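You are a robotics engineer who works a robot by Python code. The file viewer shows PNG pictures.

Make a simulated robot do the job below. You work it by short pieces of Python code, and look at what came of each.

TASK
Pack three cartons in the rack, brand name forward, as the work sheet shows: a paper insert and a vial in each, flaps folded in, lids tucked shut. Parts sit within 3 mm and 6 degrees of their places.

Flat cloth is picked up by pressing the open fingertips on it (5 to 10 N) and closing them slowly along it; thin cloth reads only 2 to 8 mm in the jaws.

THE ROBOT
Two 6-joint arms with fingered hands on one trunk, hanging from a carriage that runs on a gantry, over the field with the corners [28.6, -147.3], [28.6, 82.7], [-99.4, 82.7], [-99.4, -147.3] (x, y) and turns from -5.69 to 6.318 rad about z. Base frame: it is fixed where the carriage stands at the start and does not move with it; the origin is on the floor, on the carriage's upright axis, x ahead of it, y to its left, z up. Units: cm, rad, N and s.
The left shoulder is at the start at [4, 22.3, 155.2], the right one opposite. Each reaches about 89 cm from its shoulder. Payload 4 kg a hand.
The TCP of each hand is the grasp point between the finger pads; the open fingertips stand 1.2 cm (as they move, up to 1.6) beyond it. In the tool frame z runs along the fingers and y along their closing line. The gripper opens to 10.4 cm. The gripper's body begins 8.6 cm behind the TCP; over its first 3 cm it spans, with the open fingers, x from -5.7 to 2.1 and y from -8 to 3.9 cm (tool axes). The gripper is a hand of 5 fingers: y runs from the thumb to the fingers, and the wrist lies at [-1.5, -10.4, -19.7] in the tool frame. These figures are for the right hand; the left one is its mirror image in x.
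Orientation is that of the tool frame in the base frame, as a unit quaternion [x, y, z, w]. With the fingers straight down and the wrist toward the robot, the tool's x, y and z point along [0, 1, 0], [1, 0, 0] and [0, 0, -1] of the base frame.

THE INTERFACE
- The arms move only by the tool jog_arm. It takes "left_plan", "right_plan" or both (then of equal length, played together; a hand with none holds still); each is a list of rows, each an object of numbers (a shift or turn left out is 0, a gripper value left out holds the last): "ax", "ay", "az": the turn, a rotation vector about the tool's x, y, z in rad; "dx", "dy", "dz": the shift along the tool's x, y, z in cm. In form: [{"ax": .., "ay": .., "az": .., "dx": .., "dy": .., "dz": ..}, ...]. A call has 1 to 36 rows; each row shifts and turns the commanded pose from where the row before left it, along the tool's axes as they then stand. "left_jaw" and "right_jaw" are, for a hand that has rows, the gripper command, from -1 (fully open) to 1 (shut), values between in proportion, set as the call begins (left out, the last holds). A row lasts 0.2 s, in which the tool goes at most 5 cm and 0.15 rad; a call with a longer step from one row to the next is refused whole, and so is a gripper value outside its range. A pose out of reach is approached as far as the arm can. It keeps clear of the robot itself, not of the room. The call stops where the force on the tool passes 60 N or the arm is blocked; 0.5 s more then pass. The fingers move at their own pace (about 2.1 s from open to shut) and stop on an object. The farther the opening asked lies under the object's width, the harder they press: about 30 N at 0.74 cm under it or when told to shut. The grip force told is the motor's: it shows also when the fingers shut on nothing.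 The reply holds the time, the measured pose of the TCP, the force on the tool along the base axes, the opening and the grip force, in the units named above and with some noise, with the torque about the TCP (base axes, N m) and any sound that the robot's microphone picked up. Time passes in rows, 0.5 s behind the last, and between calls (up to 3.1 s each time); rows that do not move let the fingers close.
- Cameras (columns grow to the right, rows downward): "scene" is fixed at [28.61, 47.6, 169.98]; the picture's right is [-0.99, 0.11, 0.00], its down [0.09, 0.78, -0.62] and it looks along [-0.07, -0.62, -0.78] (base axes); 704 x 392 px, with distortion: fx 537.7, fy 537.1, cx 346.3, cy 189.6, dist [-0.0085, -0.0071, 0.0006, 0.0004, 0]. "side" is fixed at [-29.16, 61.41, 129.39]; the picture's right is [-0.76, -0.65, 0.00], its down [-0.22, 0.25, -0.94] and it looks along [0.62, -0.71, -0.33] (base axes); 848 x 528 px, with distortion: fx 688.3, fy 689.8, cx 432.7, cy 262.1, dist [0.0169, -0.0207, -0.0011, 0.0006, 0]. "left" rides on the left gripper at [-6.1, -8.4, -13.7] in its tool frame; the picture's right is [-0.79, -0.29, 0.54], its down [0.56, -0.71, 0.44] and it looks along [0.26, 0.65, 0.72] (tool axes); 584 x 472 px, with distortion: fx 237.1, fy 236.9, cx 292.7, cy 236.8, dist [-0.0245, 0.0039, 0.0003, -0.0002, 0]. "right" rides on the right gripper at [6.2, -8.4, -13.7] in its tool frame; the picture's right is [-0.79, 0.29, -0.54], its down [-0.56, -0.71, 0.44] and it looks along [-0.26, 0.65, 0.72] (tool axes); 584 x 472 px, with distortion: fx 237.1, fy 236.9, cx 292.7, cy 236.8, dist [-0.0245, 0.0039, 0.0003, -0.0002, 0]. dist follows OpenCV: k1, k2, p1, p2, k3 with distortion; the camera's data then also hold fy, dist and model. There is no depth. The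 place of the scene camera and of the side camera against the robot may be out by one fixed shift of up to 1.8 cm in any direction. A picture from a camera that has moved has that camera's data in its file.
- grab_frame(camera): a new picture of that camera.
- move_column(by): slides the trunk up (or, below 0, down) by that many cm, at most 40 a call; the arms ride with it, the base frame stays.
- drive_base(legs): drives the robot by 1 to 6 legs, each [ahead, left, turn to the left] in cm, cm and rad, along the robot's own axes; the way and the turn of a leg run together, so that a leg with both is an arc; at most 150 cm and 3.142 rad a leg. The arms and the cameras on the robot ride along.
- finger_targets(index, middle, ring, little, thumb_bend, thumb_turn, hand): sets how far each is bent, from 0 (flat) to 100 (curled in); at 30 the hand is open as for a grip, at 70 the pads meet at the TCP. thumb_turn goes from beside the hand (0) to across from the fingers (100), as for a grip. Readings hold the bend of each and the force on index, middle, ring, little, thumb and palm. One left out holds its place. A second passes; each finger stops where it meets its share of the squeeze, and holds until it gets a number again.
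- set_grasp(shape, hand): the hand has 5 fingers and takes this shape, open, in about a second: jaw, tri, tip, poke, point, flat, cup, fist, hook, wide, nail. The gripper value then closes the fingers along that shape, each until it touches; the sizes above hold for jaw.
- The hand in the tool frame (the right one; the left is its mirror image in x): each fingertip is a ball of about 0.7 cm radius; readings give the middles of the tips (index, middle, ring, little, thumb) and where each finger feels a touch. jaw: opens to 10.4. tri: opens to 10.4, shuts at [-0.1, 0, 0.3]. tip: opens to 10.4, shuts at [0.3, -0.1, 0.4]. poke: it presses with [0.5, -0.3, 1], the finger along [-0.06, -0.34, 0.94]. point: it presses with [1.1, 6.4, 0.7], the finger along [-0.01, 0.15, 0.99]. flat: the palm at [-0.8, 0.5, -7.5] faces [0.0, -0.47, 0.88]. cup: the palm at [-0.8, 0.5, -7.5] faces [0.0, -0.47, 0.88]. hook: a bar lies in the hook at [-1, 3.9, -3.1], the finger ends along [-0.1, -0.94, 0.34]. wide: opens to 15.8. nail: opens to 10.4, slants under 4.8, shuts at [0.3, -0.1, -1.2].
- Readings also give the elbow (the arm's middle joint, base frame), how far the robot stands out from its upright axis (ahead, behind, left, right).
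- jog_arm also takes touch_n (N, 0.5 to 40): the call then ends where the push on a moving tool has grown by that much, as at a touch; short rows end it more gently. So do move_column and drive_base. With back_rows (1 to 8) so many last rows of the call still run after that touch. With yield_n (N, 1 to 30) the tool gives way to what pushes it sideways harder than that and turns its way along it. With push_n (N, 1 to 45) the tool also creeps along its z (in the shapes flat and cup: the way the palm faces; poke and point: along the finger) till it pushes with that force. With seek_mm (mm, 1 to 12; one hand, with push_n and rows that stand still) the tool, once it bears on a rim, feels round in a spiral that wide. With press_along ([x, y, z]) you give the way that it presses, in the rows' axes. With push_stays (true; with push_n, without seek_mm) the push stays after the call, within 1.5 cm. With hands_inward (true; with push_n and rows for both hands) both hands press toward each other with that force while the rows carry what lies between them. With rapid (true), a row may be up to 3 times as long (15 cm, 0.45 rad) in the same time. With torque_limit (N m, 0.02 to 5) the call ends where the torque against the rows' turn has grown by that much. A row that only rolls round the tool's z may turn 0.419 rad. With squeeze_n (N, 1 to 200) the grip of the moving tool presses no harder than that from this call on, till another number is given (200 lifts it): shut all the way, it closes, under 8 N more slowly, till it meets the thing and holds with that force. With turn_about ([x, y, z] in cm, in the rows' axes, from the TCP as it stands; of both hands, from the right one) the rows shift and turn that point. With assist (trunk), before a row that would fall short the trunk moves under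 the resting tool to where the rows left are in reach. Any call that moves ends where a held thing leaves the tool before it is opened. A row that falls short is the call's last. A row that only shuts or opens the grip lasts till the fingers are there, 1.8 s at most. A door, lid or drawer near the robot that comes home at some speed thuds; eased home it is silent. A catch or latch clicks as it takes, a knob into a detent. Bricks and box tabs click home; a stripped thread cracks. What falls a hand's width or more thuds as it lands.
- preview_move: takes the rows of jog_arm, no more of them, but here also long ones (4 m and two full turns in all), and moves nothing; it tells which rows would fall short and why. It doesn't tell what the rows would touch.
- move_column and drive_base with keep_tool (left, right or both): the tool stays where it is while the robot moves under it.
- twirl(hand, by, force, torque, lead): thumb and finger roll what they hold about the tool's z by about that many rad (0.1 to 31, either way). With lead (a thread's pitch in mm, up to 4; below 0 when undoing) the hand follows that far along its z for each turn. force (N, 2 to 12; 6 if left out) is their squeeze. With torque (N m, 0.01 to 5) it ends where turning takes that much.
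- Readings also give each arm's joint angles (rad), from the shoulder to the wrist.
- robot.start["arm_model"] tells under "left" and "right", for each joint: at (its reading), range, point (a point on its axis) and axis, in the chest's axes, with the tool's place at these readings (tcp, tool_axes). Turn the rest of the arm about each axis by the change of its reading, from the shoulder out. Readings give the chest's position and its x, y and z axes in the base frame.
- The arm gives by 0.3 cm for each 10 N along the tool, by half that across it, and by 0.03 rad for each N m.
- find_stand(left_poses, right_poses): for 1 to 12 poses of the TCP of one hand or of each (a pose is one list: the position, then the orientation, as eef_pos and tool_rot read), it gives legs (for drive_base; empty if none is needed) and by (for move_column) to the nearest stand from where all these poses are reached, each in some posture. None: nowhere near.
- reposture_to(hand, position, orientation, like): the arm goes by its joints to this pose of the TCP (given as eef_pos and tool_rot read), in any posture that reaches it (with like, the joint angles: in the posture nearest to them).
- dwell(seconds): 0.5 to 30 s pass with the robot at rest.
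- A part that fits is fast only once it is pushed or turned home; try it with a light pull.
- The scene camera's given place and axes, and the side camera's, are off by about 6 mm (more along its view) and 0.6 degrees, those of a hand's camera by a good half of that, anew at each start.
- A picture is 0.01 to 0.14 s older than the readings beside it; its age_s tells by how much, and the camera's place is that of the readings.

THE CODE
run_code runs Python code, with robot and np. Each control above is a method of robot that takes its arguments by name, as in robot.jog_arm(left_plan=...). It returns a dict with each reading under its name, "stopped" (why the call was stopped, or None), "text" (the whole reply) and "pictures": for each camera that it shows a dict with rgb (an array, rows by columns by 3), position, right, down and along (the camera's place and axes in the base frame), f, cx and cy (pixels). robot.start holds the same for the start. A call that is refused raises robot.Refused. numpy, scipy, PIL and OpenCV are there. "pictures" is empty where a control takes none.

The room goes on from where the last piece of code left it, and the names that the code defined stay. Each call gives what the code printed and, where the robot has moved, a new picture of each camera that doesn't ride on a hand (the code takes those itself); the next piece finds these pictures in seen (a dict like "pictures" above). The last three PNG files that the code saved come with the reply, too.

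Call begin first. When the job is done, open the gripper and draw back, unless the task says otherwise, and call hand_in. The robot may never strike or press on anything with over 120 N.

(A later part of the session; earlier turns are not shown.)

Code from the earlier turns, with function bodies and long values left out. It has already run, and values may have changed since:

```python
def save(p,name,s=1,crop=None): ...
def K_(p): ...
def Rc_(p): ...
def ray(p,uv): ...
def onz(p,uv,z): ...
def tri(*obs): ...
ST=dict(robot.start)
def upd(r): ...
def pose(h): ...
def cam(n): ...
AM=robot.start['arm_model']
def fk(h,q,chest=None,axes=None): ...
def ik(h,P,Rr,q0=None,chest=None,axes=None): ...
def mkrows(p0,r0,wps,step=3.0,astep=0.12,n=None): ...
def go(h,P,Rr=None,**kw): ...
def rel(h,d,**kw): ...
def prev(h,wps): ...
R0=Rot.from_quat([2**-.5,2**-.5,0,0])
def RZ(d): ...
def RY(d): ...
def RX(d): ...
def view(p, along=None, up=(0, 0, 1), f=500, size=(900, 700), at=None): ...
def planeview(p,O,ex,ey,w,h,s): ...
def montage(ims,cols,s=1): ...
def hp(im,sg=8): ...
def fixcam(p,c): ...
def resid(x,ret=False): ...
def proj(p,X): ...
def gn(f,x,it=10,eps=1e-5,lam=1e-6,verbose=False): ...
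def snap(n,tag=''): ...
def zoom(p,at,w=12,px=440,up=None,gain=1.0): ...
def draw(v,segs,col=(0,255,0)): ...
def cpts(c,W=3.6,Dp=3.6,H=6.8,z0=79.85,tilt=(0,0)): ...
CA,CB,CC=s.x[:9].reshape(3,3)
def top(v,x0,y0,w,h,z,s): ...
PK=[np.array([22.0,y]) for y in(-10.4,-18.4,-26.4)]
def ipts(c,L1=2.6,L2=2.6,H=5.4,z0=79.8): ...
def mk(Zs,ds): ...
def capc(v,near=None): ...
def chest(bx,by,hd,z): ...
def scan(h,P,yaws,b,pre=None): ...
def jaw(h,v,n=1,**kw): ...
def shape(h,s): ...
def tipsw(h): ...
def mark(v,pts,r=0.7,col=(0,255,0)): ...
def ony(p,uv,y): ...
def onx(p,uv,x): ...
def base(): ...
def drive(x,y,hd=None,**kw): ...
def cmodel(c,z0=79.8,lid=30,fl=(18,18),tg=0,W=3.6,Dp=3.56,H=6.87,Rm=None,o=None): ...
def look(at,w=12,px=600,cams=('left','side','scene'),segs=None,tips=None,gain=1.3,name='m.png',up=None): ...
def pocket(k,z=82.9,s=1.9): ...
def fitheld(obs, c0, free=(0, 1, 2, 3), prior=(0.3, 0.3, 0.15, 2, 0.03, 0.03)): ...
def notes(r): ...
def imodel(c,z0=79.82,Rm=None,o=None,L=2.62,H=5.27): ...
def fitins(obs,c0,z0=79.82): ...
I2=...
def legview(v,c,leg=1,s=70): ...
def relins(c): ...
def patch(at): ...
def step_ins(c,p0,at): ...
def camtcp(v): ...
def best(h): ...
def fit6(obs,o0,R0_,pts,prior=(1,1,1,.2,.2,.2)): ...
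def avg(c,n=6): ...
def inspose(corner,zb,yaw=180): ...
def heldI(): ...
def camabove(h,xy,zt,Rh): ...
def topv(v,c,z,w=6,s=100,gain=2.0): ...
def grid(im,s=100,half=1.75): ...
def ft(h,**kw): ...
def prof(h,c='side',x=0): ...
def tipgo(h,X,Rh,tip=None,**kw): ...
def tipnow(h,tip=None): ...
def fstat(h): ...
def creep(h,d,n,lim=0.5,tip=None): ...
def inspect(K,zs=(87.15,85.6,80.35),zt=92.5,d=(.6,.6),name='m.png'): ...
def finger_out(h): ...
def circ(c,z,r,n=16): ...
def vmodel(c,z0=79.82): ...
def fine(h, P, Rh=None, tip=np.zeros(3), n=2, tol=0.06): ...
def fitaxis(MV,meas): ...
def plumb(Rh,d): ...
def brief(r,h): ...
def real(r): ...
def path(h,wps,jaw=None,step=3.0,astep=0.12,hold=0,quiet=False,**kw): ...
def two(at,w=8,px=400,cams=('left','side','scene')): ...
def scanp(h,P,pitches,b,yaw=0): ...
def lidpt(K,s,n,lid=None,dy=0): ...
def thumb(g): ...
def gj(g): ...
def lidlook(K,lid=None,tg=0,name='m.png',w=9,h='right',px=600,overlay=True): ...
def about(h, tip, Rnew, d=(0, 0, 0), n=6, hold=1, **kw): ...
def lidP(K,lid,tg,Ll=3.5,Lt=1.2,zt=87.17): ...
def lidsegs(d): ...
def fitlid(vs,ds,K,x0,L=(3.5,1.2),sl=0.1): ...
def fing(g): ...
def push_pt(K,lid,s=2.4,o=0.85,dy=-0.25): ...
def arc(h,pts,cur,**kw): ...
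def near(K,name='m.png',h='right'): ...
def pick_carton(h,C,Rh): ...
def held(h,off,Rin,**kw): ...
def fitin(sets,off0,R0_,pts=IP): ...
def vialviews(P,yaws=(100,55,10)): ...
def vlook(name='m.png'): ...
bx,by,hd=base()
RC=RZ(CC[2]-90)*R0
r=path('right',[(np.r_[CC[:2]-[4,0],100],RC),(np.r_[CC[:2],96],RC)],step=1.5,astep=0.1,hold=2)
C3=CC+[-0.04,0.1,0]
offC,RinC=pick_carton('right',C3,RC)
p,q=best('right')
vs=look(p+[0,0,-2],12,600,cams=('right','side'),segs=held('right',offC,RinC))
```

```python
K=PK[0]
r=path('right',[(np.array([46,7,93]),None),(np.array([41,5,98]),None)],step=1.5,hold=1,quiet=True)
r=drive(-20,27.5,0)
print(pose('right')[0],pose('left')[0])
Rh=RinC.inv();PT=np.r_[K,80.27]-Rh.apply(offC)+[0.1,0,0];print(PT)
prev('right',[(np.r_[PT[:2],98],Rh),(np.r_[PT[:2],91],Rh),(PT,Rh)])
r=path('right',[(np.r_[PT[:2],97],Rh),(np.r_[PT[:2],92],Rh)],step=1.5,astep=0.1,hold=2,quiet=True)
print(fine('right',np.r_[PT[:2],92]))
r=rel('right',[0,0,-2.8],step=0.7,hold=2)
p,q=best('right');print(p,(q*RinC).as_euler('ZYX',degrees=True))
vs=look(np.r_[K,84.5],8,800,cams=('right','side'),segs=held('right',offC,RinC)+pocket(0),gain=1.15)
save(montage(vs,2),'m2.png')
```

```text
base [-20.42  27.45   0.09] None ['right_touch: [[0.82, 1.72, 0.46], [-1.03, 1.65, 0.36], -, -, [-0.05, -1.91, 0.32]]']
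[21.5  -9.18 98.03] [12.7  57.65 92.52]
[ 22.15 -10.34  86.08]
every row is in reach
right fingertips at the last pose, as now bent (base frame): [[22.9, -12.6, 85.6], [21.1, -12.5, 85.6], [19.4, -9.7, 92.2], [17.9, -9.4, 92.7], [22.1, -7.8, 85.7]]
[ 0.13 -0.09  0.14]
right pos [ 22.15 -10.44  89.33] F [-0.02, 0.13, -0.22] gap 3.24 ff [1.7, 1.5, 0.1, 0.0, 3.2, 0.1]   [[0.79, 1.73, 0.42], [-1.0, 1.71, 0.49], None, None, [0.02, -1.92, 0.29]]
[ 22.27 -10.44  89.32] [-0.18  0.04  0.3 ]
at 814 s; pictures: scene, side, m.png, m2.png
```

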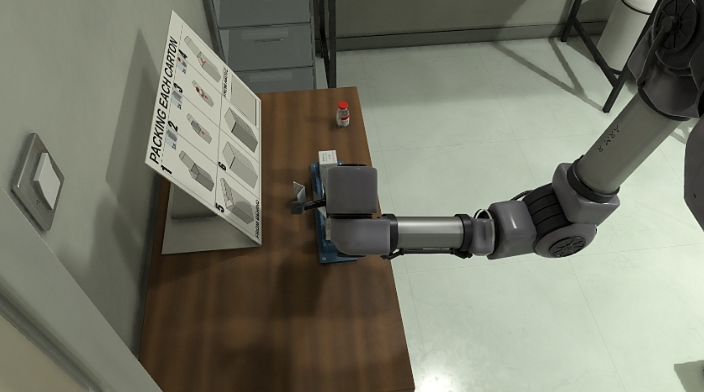

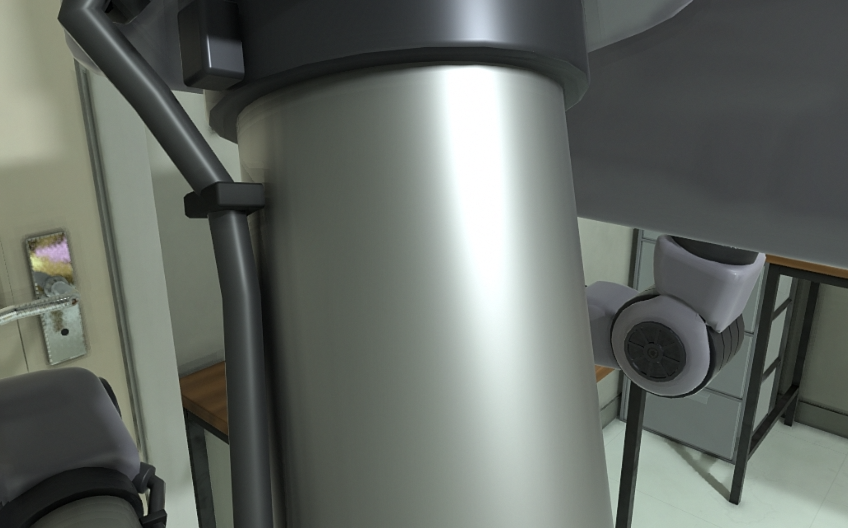

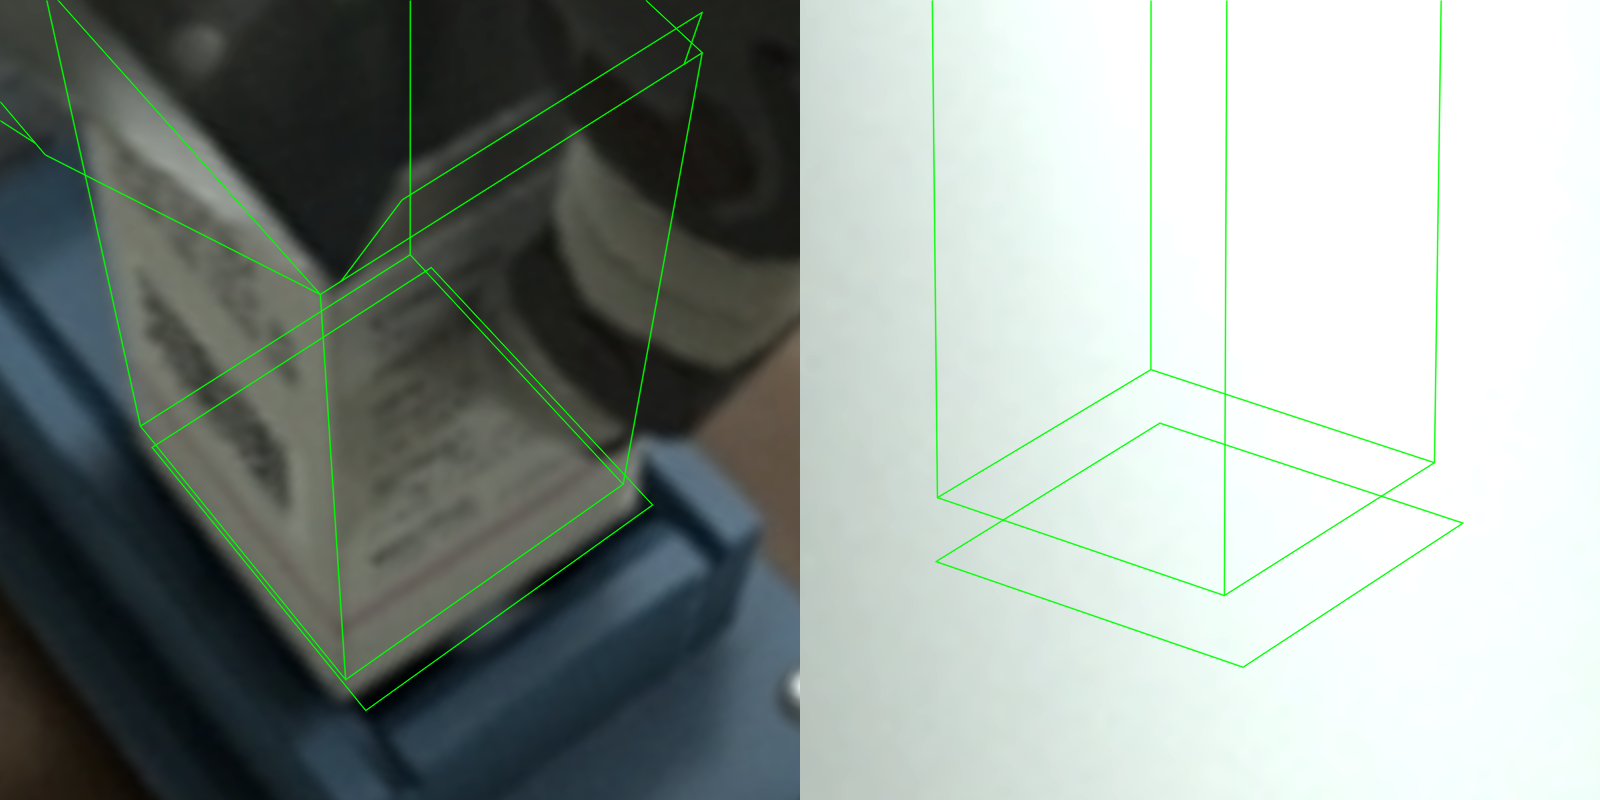

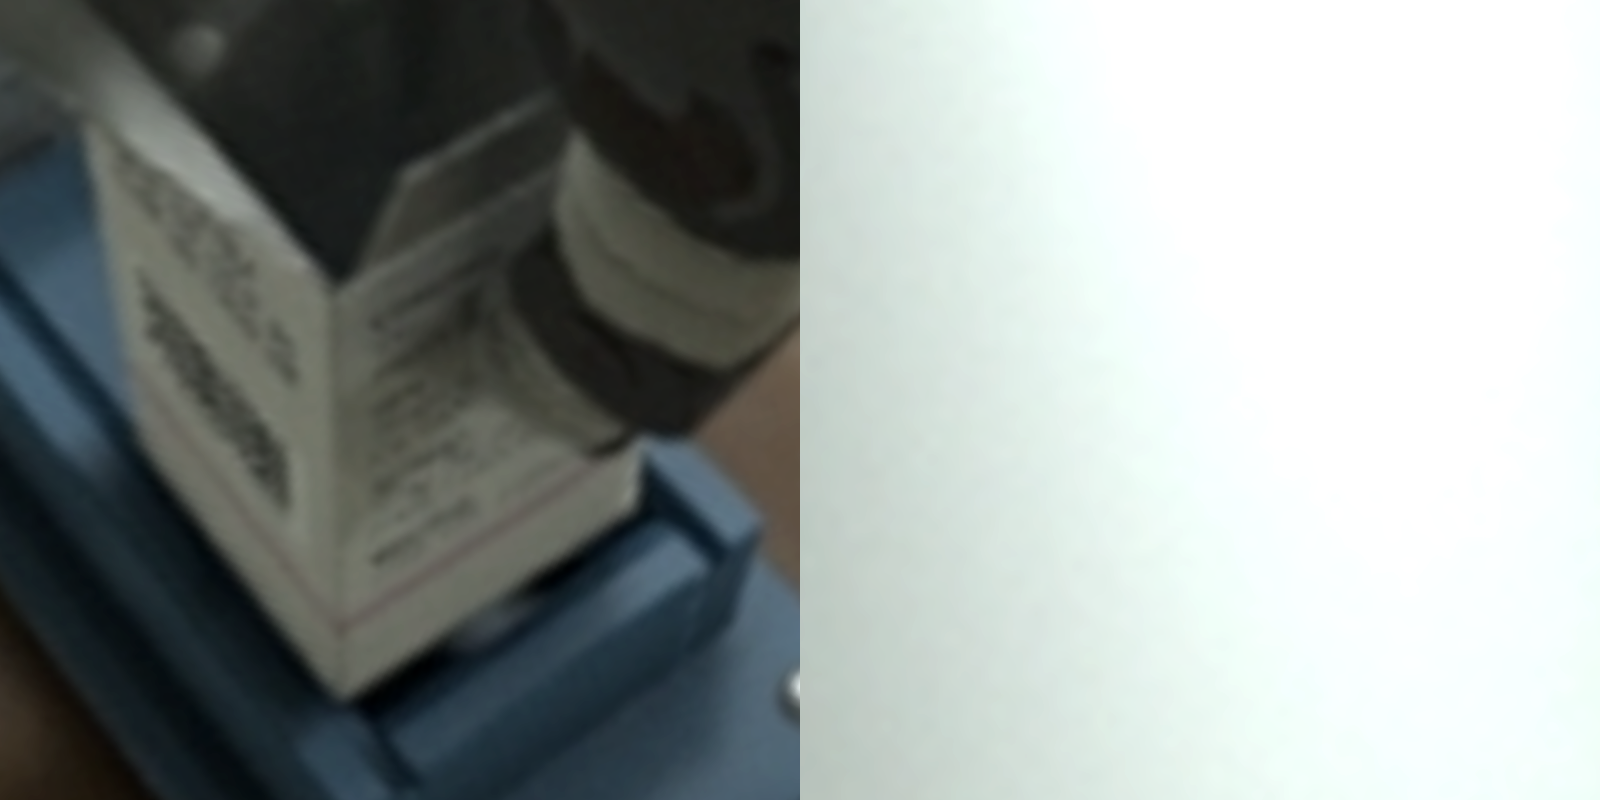

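```python
r=go('left',np.array([32,60,95]),R0,step=3,hold=1)
p,q=best('right');print(p)
vs=look(np.r_[K,84.5],8,800,cams=('right','side'),segs=held('right',offC,RinC)+pocket(0),gain=1.15)
save(montage(vs,2),'m2.png')
```

```text
left pos [31.74 60.33 94.92] F [0.4, 0.1, -0.9] gap 0.73 ff [0.0, 0.0, 0.0, 0.0, 0.0, 0.0]   
[ 22.23 -10.45  89.3 ]
at 816 s; pictures: scene, side, m.png, m2.png
```

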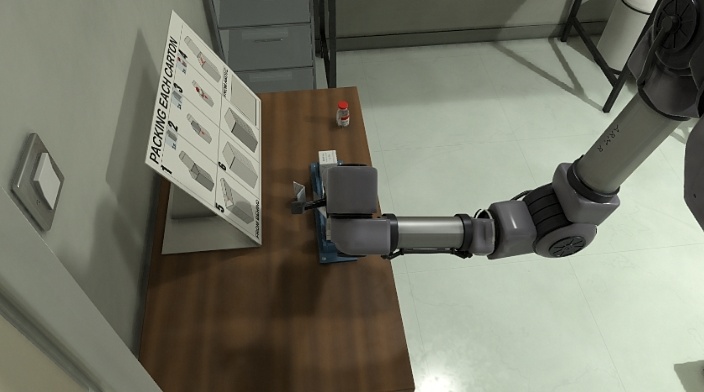

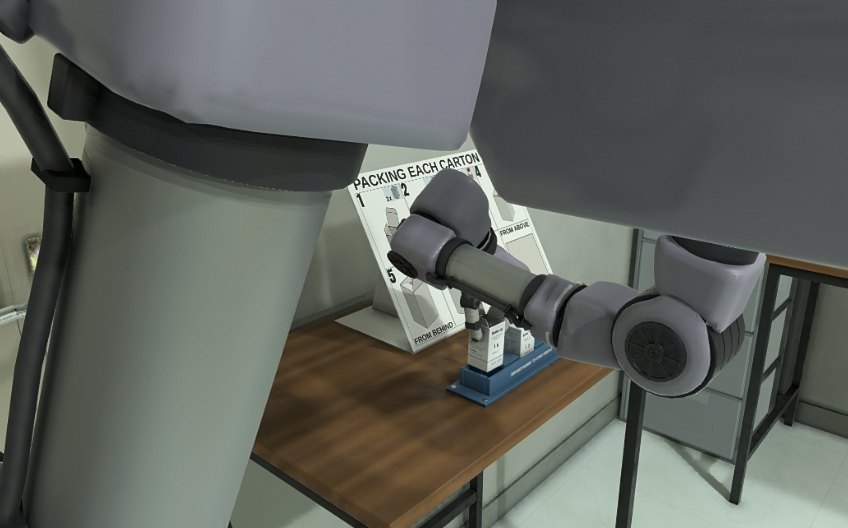

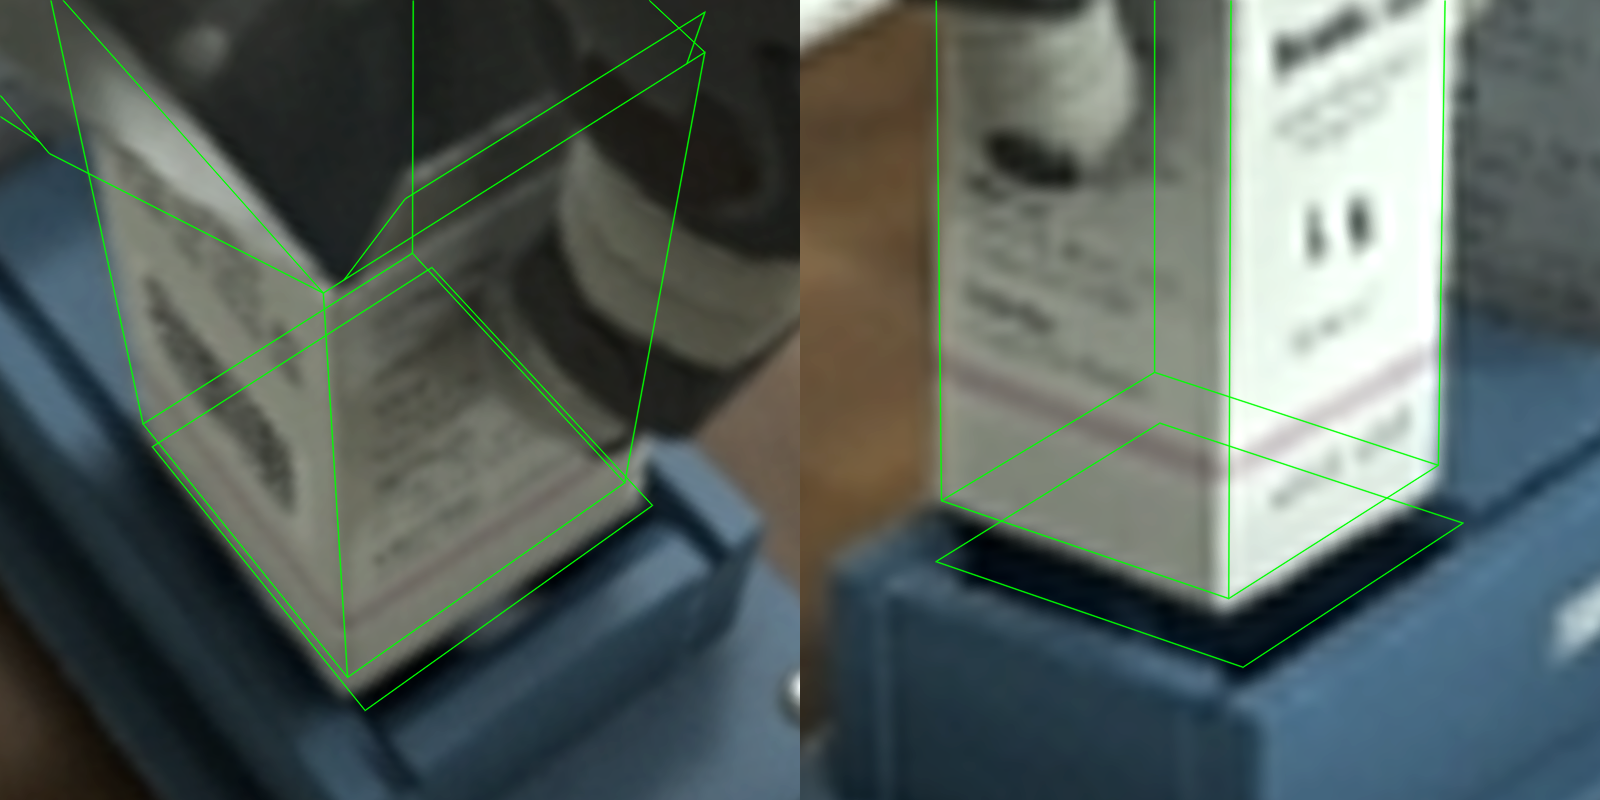

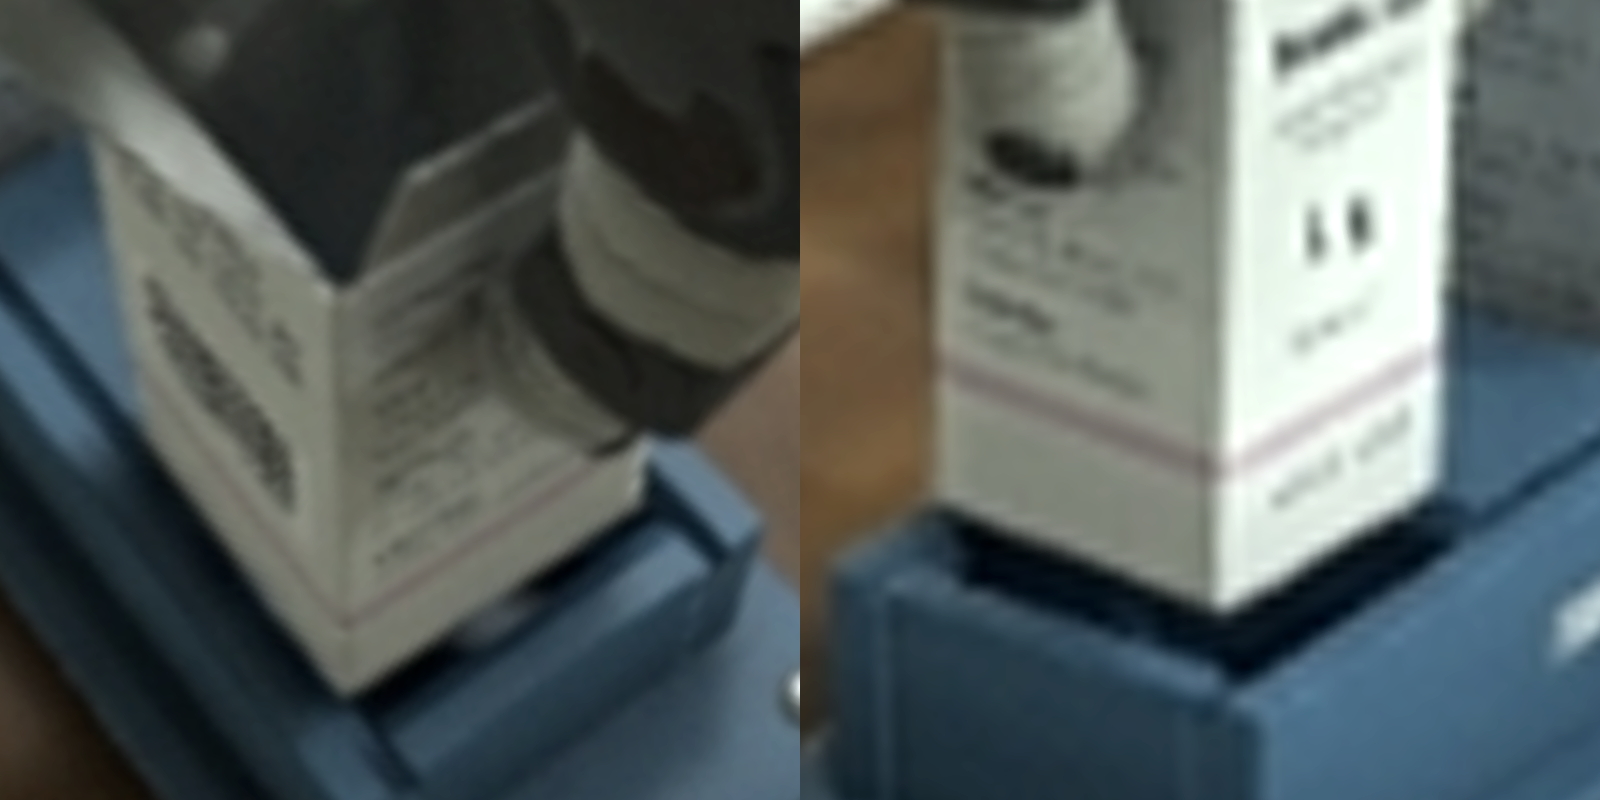

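```python
r=rel('right',[-0.14,-0.02,0],step=0.5,hold=1,quiet=True)
r=rel('right',[0,0,-1.6],step=0.25,hold=1,touch_n=2.5)
if not r['stopped']:
    r=rel('right',[0,0,-1.9],step=0.25,hold=1,touch_n=2.5)
p,q=best('right');print(p)
vs=look(np.r_[K,85],10,700,cams=('right','side'),segs=cmodel([*K,0],z0=80.27),gain=1.15)
```

```text
right pos [ 22.2 -10.6  88.7] F [-0.2, 0.2, 0.6] gap 3.03 ff [1.9, 2.2, 0.1, 0.0, 4.0, 0.0] STOP: stopped in row 4 (right hand): the force on the tool changed by as much as was asked; the  [[0.8, 1.68, 0.42], [-0.98, 1.62, 0.48], None, None, [-0.03, -1.93, 0.3]]
[ 22.09 -10.61  88.65]
at 819 s; pictures: scene, side, m.png
```

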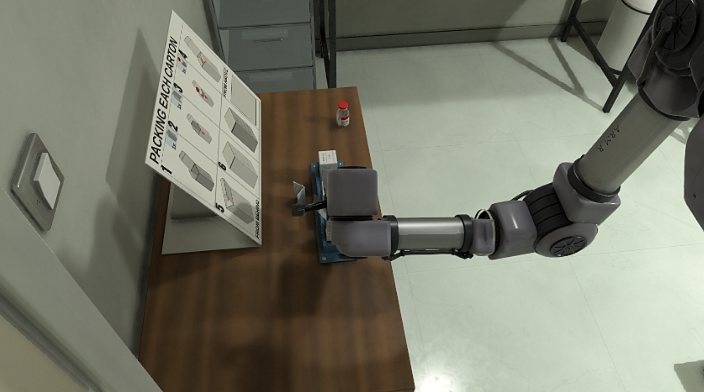

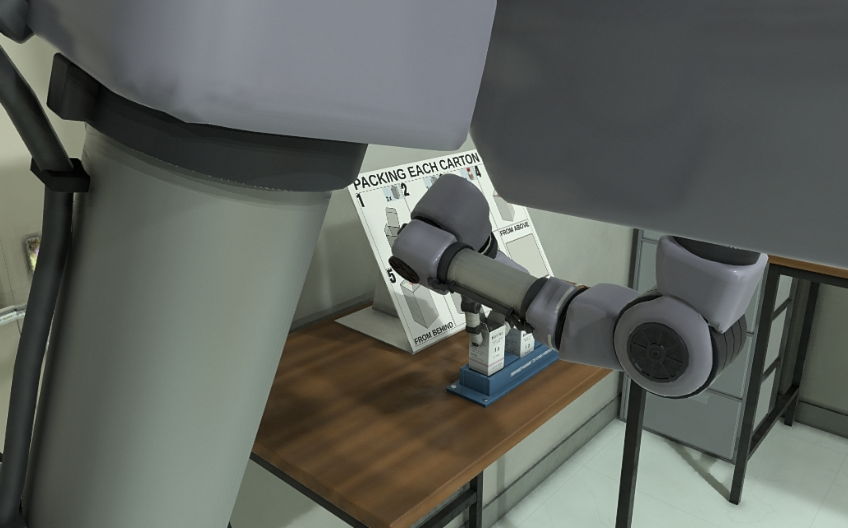

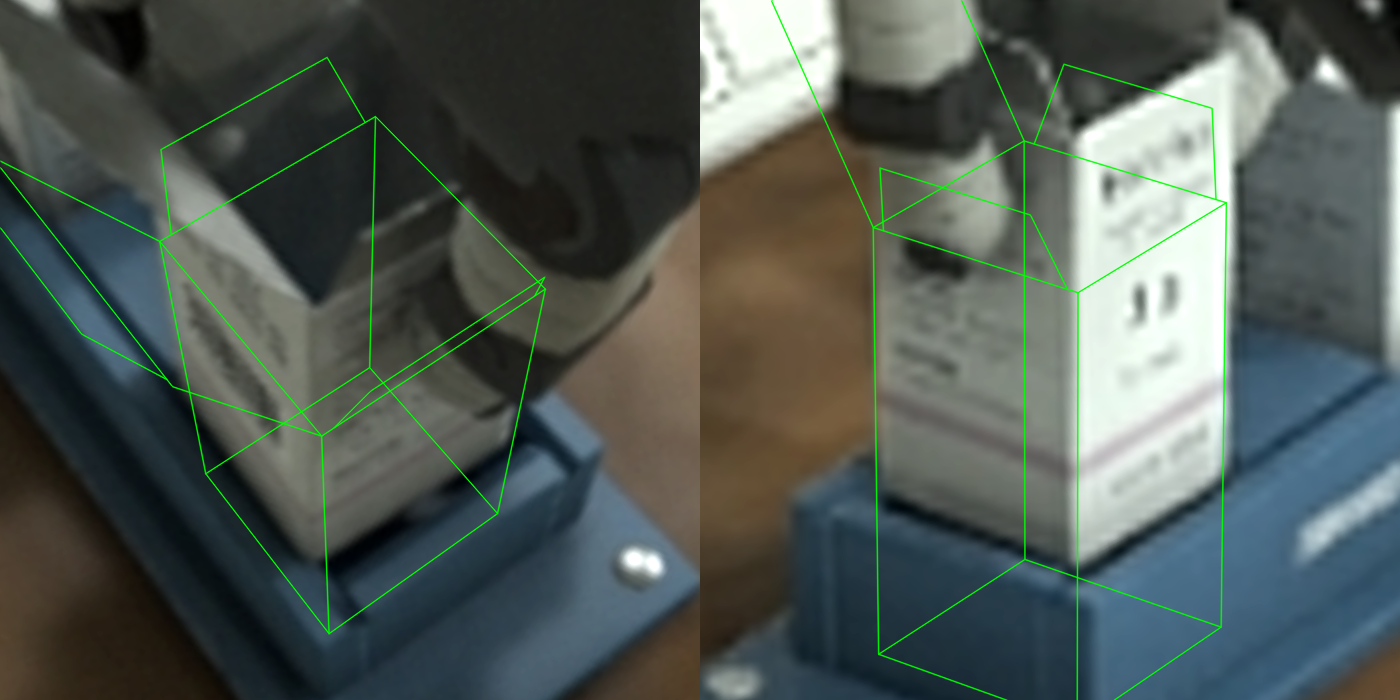

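```python
r=rel('right',[-0.04,0.16,0.1],step=0.2,hold=1,quiet=True)
r=rel('right',[0,0,-1.2],step=0.2,hold=1,touch_n=2.5)
if not r['stopped']:
    r=rel('right',[0,0,-1.8],step=0.25,hold=1,touch_n=2.5)
p,q=best('right');print(p)
vs=look(np.r_[K,85],10,700,cams=('right','side'),segs=cmodel([*K,0],z0=80.27),gain=1.15)
```

```text
right pos [ 22.13 -10.41  87.63] F [-0.3, -0.6, 0.2] gap 2.99 ff [1.5, 2.2, 0.0, 0.0, 3.6, 0.0]   [[0.79, 1.72, 0.41], [-1.01, 1.71, 0.39], None, None, [-0.04, -1.89, 0.37]]
right pos [ 22.14 -10.33  86.27] F [-0.7, 0.2, 1.3] gap 2.99 ff [1.5, 2.4, 0.0, 0.0, 3.8, 0.0] STOP: stopped in row 8 (right hand): the force on the tool changed by as much as was asked; the  [[0.88, 1.67, 0.46], [-1.0, 1.72, 0.45], None, None, [-0.02, -1.95, 0.34]]
[ 22.24 -10.31  86.26]
at 823 s; pictures: scene, side, m.png
```

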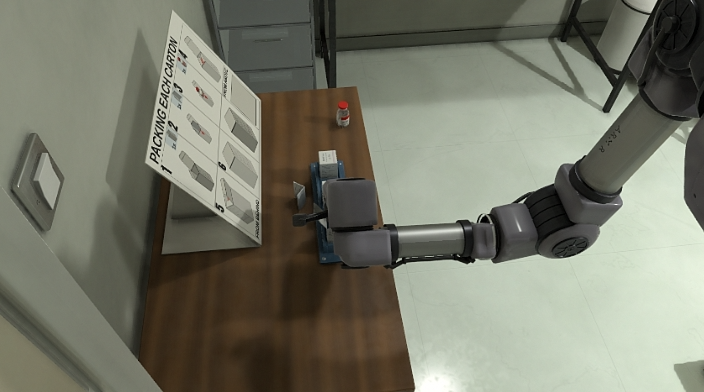

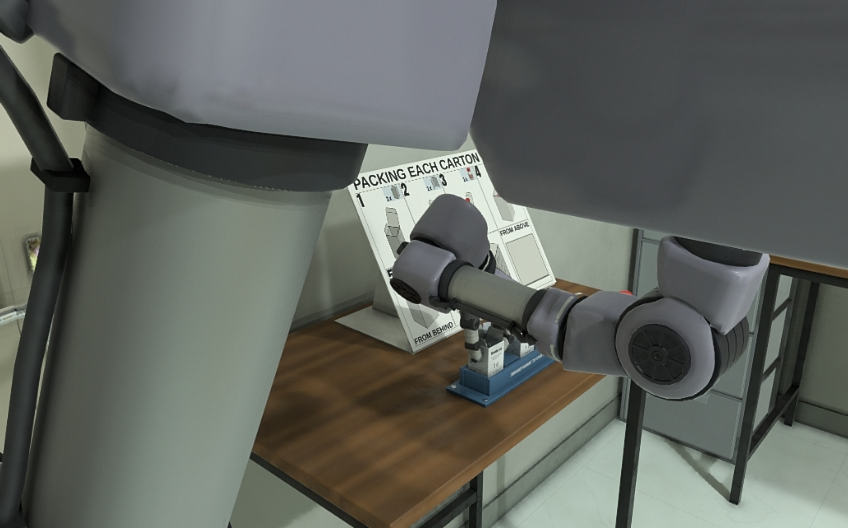

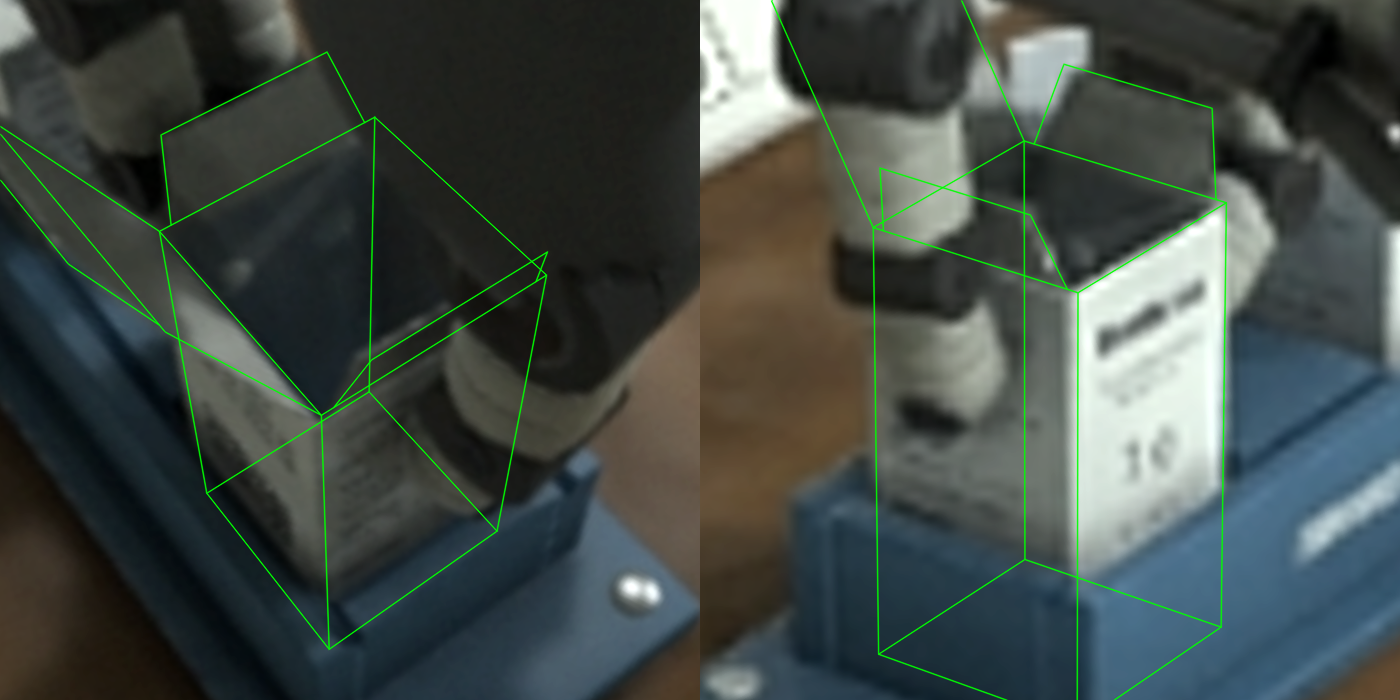

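```python
jaw('right',0.02,4);print(ST['right_finger_gap'],ST['right_finger forces'])
r=rel('right',[0,0,4],step=0.7,hold=1,touch_n=3)
r=rel('right',[0,0,9],step=2,hold=1,quiet=True)
vs=look(np.r_[K,86],11,600,cams=('right','side','scene'),segs=cmodel([*K,0],z0=80.27),gain=1.15)
bx,by,hd=base()
r=path('right',[(np.array([20,-8,102]),None),(np.array([bx+35,by-31,102]),RZ(-25)*R0)],step=2.5,astep=0.13,hold=1)
PI=np.r_[np.array(I2[:2])+1.35*np.array([np.cos(np.radians(I2[2])),np.sin(np.radians(I2[2]))]),84.9];print(PI)
for b in [(-16,-15,-35,137.7),(-16,-20,-35,137.7),(-14,-10,-45,137.7),(-16,-15,-35,143)]:
    print(b);scan('left',PI,[b[2],-70,-100,-127],b)
print(AM['left']['range'])
```

```text
5.06 [0.0, 0.0, 0.1, 0.0, 0.0, 0.1]
right pos [ 22.05 -10.27  90.3 ] F [-0.6, 0.6, 0.4] gap 5.06 ff [0.0, 0.0, 0.0, 0.1, 0.0, 0.1]   
right pos [ 14.66  -3.59 101.97] F [-0.5, -0.8, 0.3] gap 5.06 ff [0.0, 0.0, 0.0, 0.1, 0.0, 0.1]   
[ 28.28 -21.69  84.9 ]
(-16, -15, -35, 137.7)
-127 [ 0.1   0.09  0.    1.72  0.76 -1.78 -1.44] 0.0 [  7.06   0.01 103.89]
-100 [-0.05  0.09  0.    1.86  0.66 -1.5  -1.06] 0.0 [  2.94   2.61 103.32]
-70 [-0.17 -0.04  0.    1.95  0.34 -1.26 -0.65] 0.0 [ -2.99   1.5  103.3 ]
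-35 [-0.23 -0.27  0.    1.92 -0.2  -1.03 -0.11] 0.0 [ -9.09  -3.82 104.74]
(-16, -20, -35, 137.7)
-127 [ 0.01  0.24  0.    1.8   0.9  -1.74 -1.42] 0.0 [  7.38   0.78 104.29]
-100 [-0.14  0.25  0.    1.93  0.81 -1.44 -1.02] 0.0 [  3.58   4.01 104.29]
-70 [-0.27  0.13  0.    2.03  0.47 -1.21 -0.59] 0.0 [ -2.33   3.12 103.99]
-35 [-0.32 -0.13  0.    2.01 -0.08 -1.04 -0.06] 0.0 [ -8.89  -3.06 104.35]
(-14, -10, -45, 137.7)
-127 [-0.02  0.17  0.    1.84  0.81 -1.65 -1.28] 0.0 [ 10.35   5.31 103.72]
-100 [-0.16  0.13  0.    1.96  0.64 -1.39 -0.9 ] 0.0 [  6.12   7.7  103.52]
-70 [-0.26 -0.04  0.    2.01  0.25 -1.18 -0.48] 0.0 [ -0.43   6.12 103.68]
-45 [-0.29 -0.22  0.    1.98 -0.15 -1.03 -0.1 ] 0.0 [ -5.43   2.44 104.65]
(-16, -15, -35, 143)
-127 [ 0.11  0.08  0.    1.53  0.73 -1.65 -1.56] 0.0 [  7.1   -0.68 109.22]
-100 [-0.04  0.07  0.    1.69  0.66 -1.38 -1.16] 0.0 [  2.93   2.09 108.6 ]
-70 [-0.16 -0.03  0.    1.78  0.37 -1.1  -0.7 ] 0.0 [ -2.71   1.64 108.58]
-35 [-0.23 -0.22  0.    1.74 -0.19 -0.86 -0.05] 0.0 [ -8.2   -2.6  109.65]
[[-1.15192, 2.96706], [-0.40143, 2.56563], [0.0, 0.0], [0.03491, 2.51327], [-2.86234, 2.86234], [-2.00713, 2.00713], [-3.00197, 3.00197]]
at 831 s; pictures: scene, side, m.png
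```

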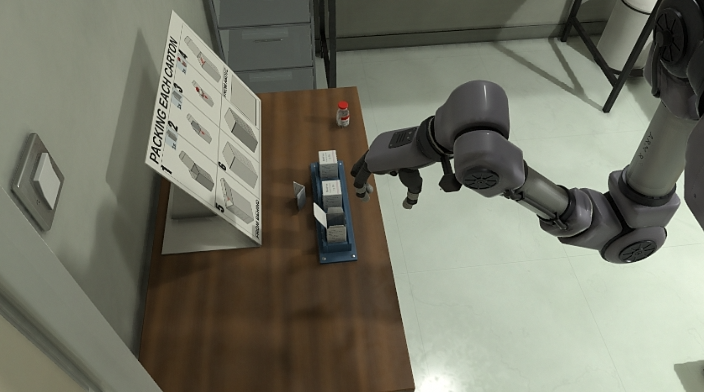

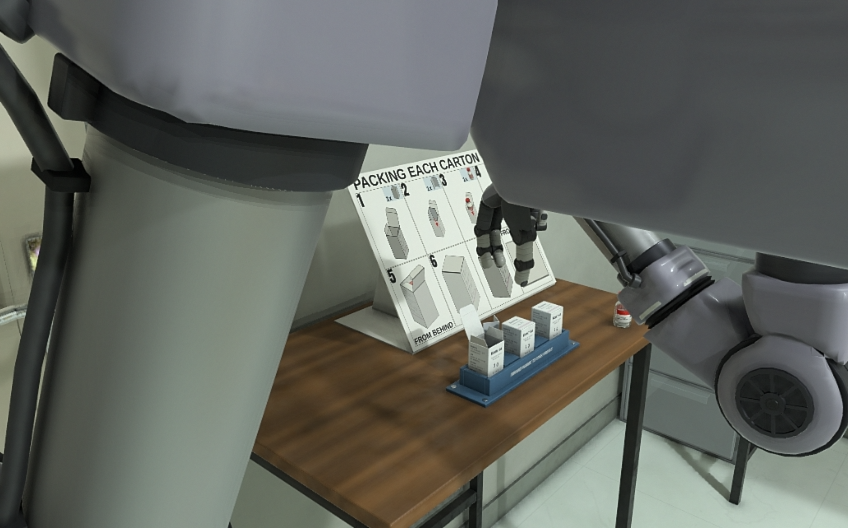

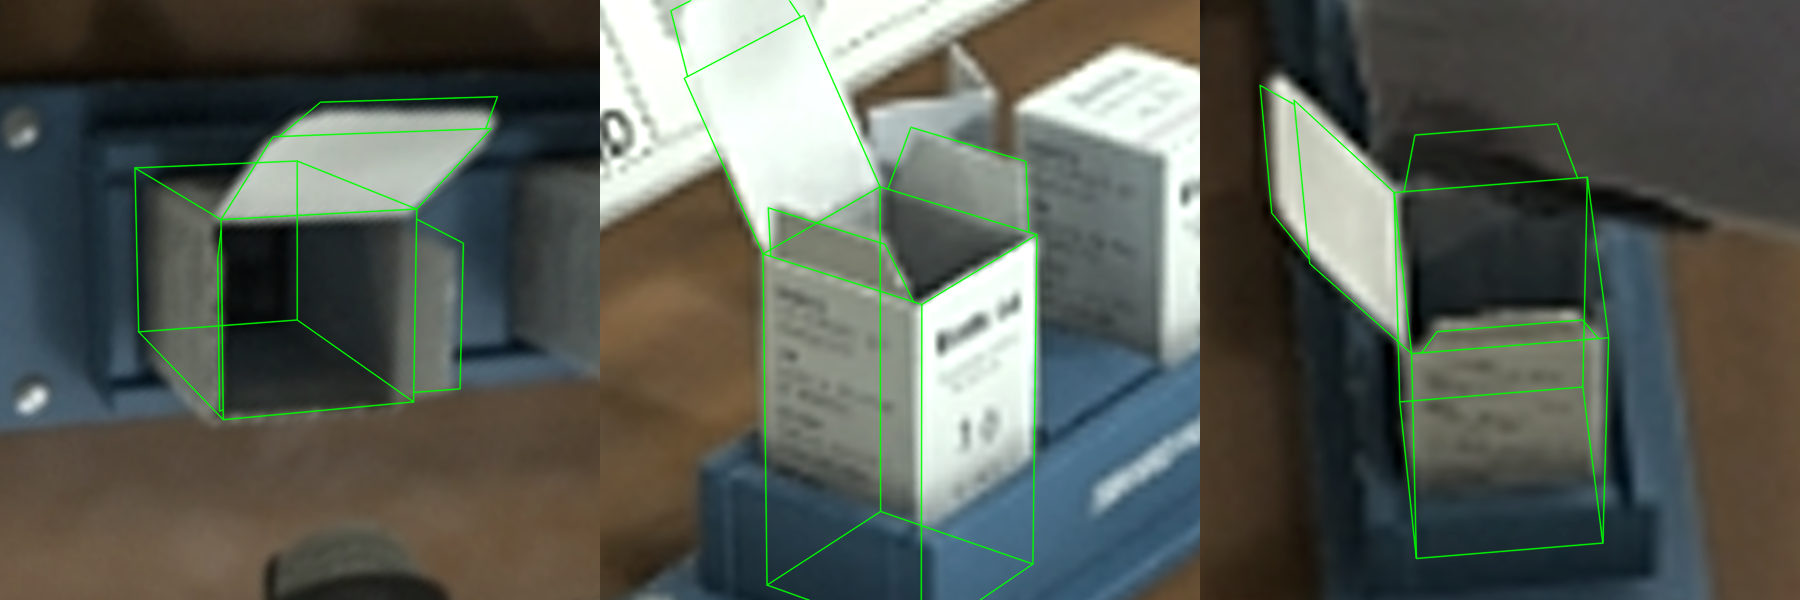

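```python
bx,by,hd=base()
r=go('left',np.array([bx+36,by+28,99]),R0,step=3,hold=0,quiet=True,jaw=0.55,squeeze_n=3)
r=upd(robot.move_column(by=143-ST['chest position'][2]))
r=drive(-16,-18,-35)
print(pose('left')[0],pose('right')[0],ST['left_finger_gap'])
RI=RZ(I2[2]-90)*R0
W=[(np.array([27,-20,101]),RZ(-80)*R0),(np.array([28,-21,98]),RI),(np.r_[PI[:2],93],RI)]
prev('left',W+[(PI,RI)])
```

```text
base [-16.04 -18.13 -35.31] None []
[ 29.51 -16.45 104.73] [ -5.49 -63.68 107.64] 2.45
every row is in reach
left fingertips at the last pose, as now bent (base frame): [[26.5, -22.7, 84.4], [27.8, -23.7, 84.4], [30.7, -22.6, 90.3], [32.1, -23.4, 91.0], [29.4, -20.0, 84.5]]
at 838 s; pictures: scene, side
```

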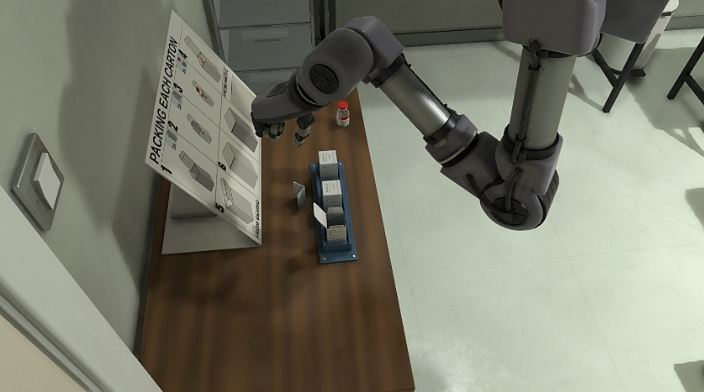

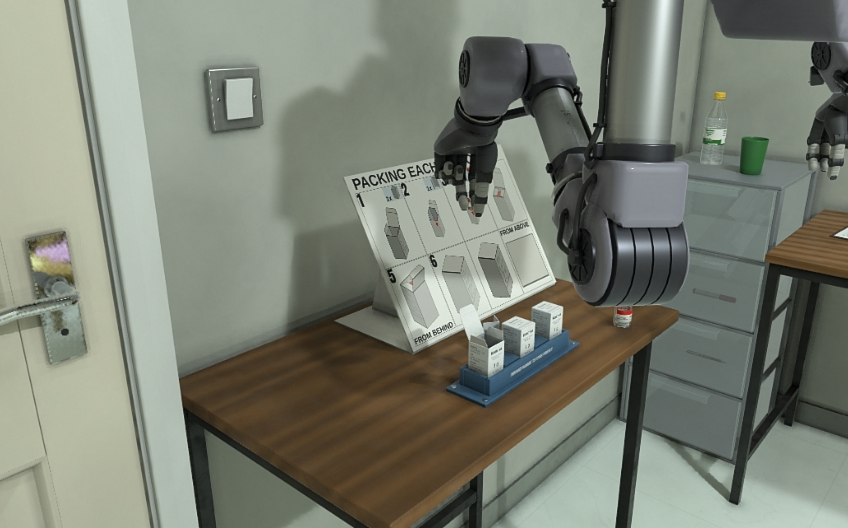

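```python
r=path('left',W,step=1.5,astep=0.1,hold=2)
ctr=np.r_[I2[:2],83]+[1,0,0]
Za=two(ctr,8,600)
r=path('left',[(np.r_[PI[:2],88.3],RI)],step=0.8,hold=2,touch_n=4)
Zb=two(ctr,8,600)
save(montage([draw(z,imodel(I2)) for z in Za+Zb],3),'m.png')
save(montage(Za+Zb,3),'m2.png')
```

```text
left pos [ 28.24 -21.63  92.75] F [-0.26, -0.1, -0.37] gap 2.45 ff [0.0, 0.1, 0.0, 0.0, 0.0, 0.0]   
left pos [ 28.18 -21.59  88.46] F [-0.12, 0.08, 0.0] gap 2.45 ff [0.1, 0.1, 0.0, 0.0, 0.0, 0.1]
at 845 s; pictures: scene, side, m.png, m2.png
```

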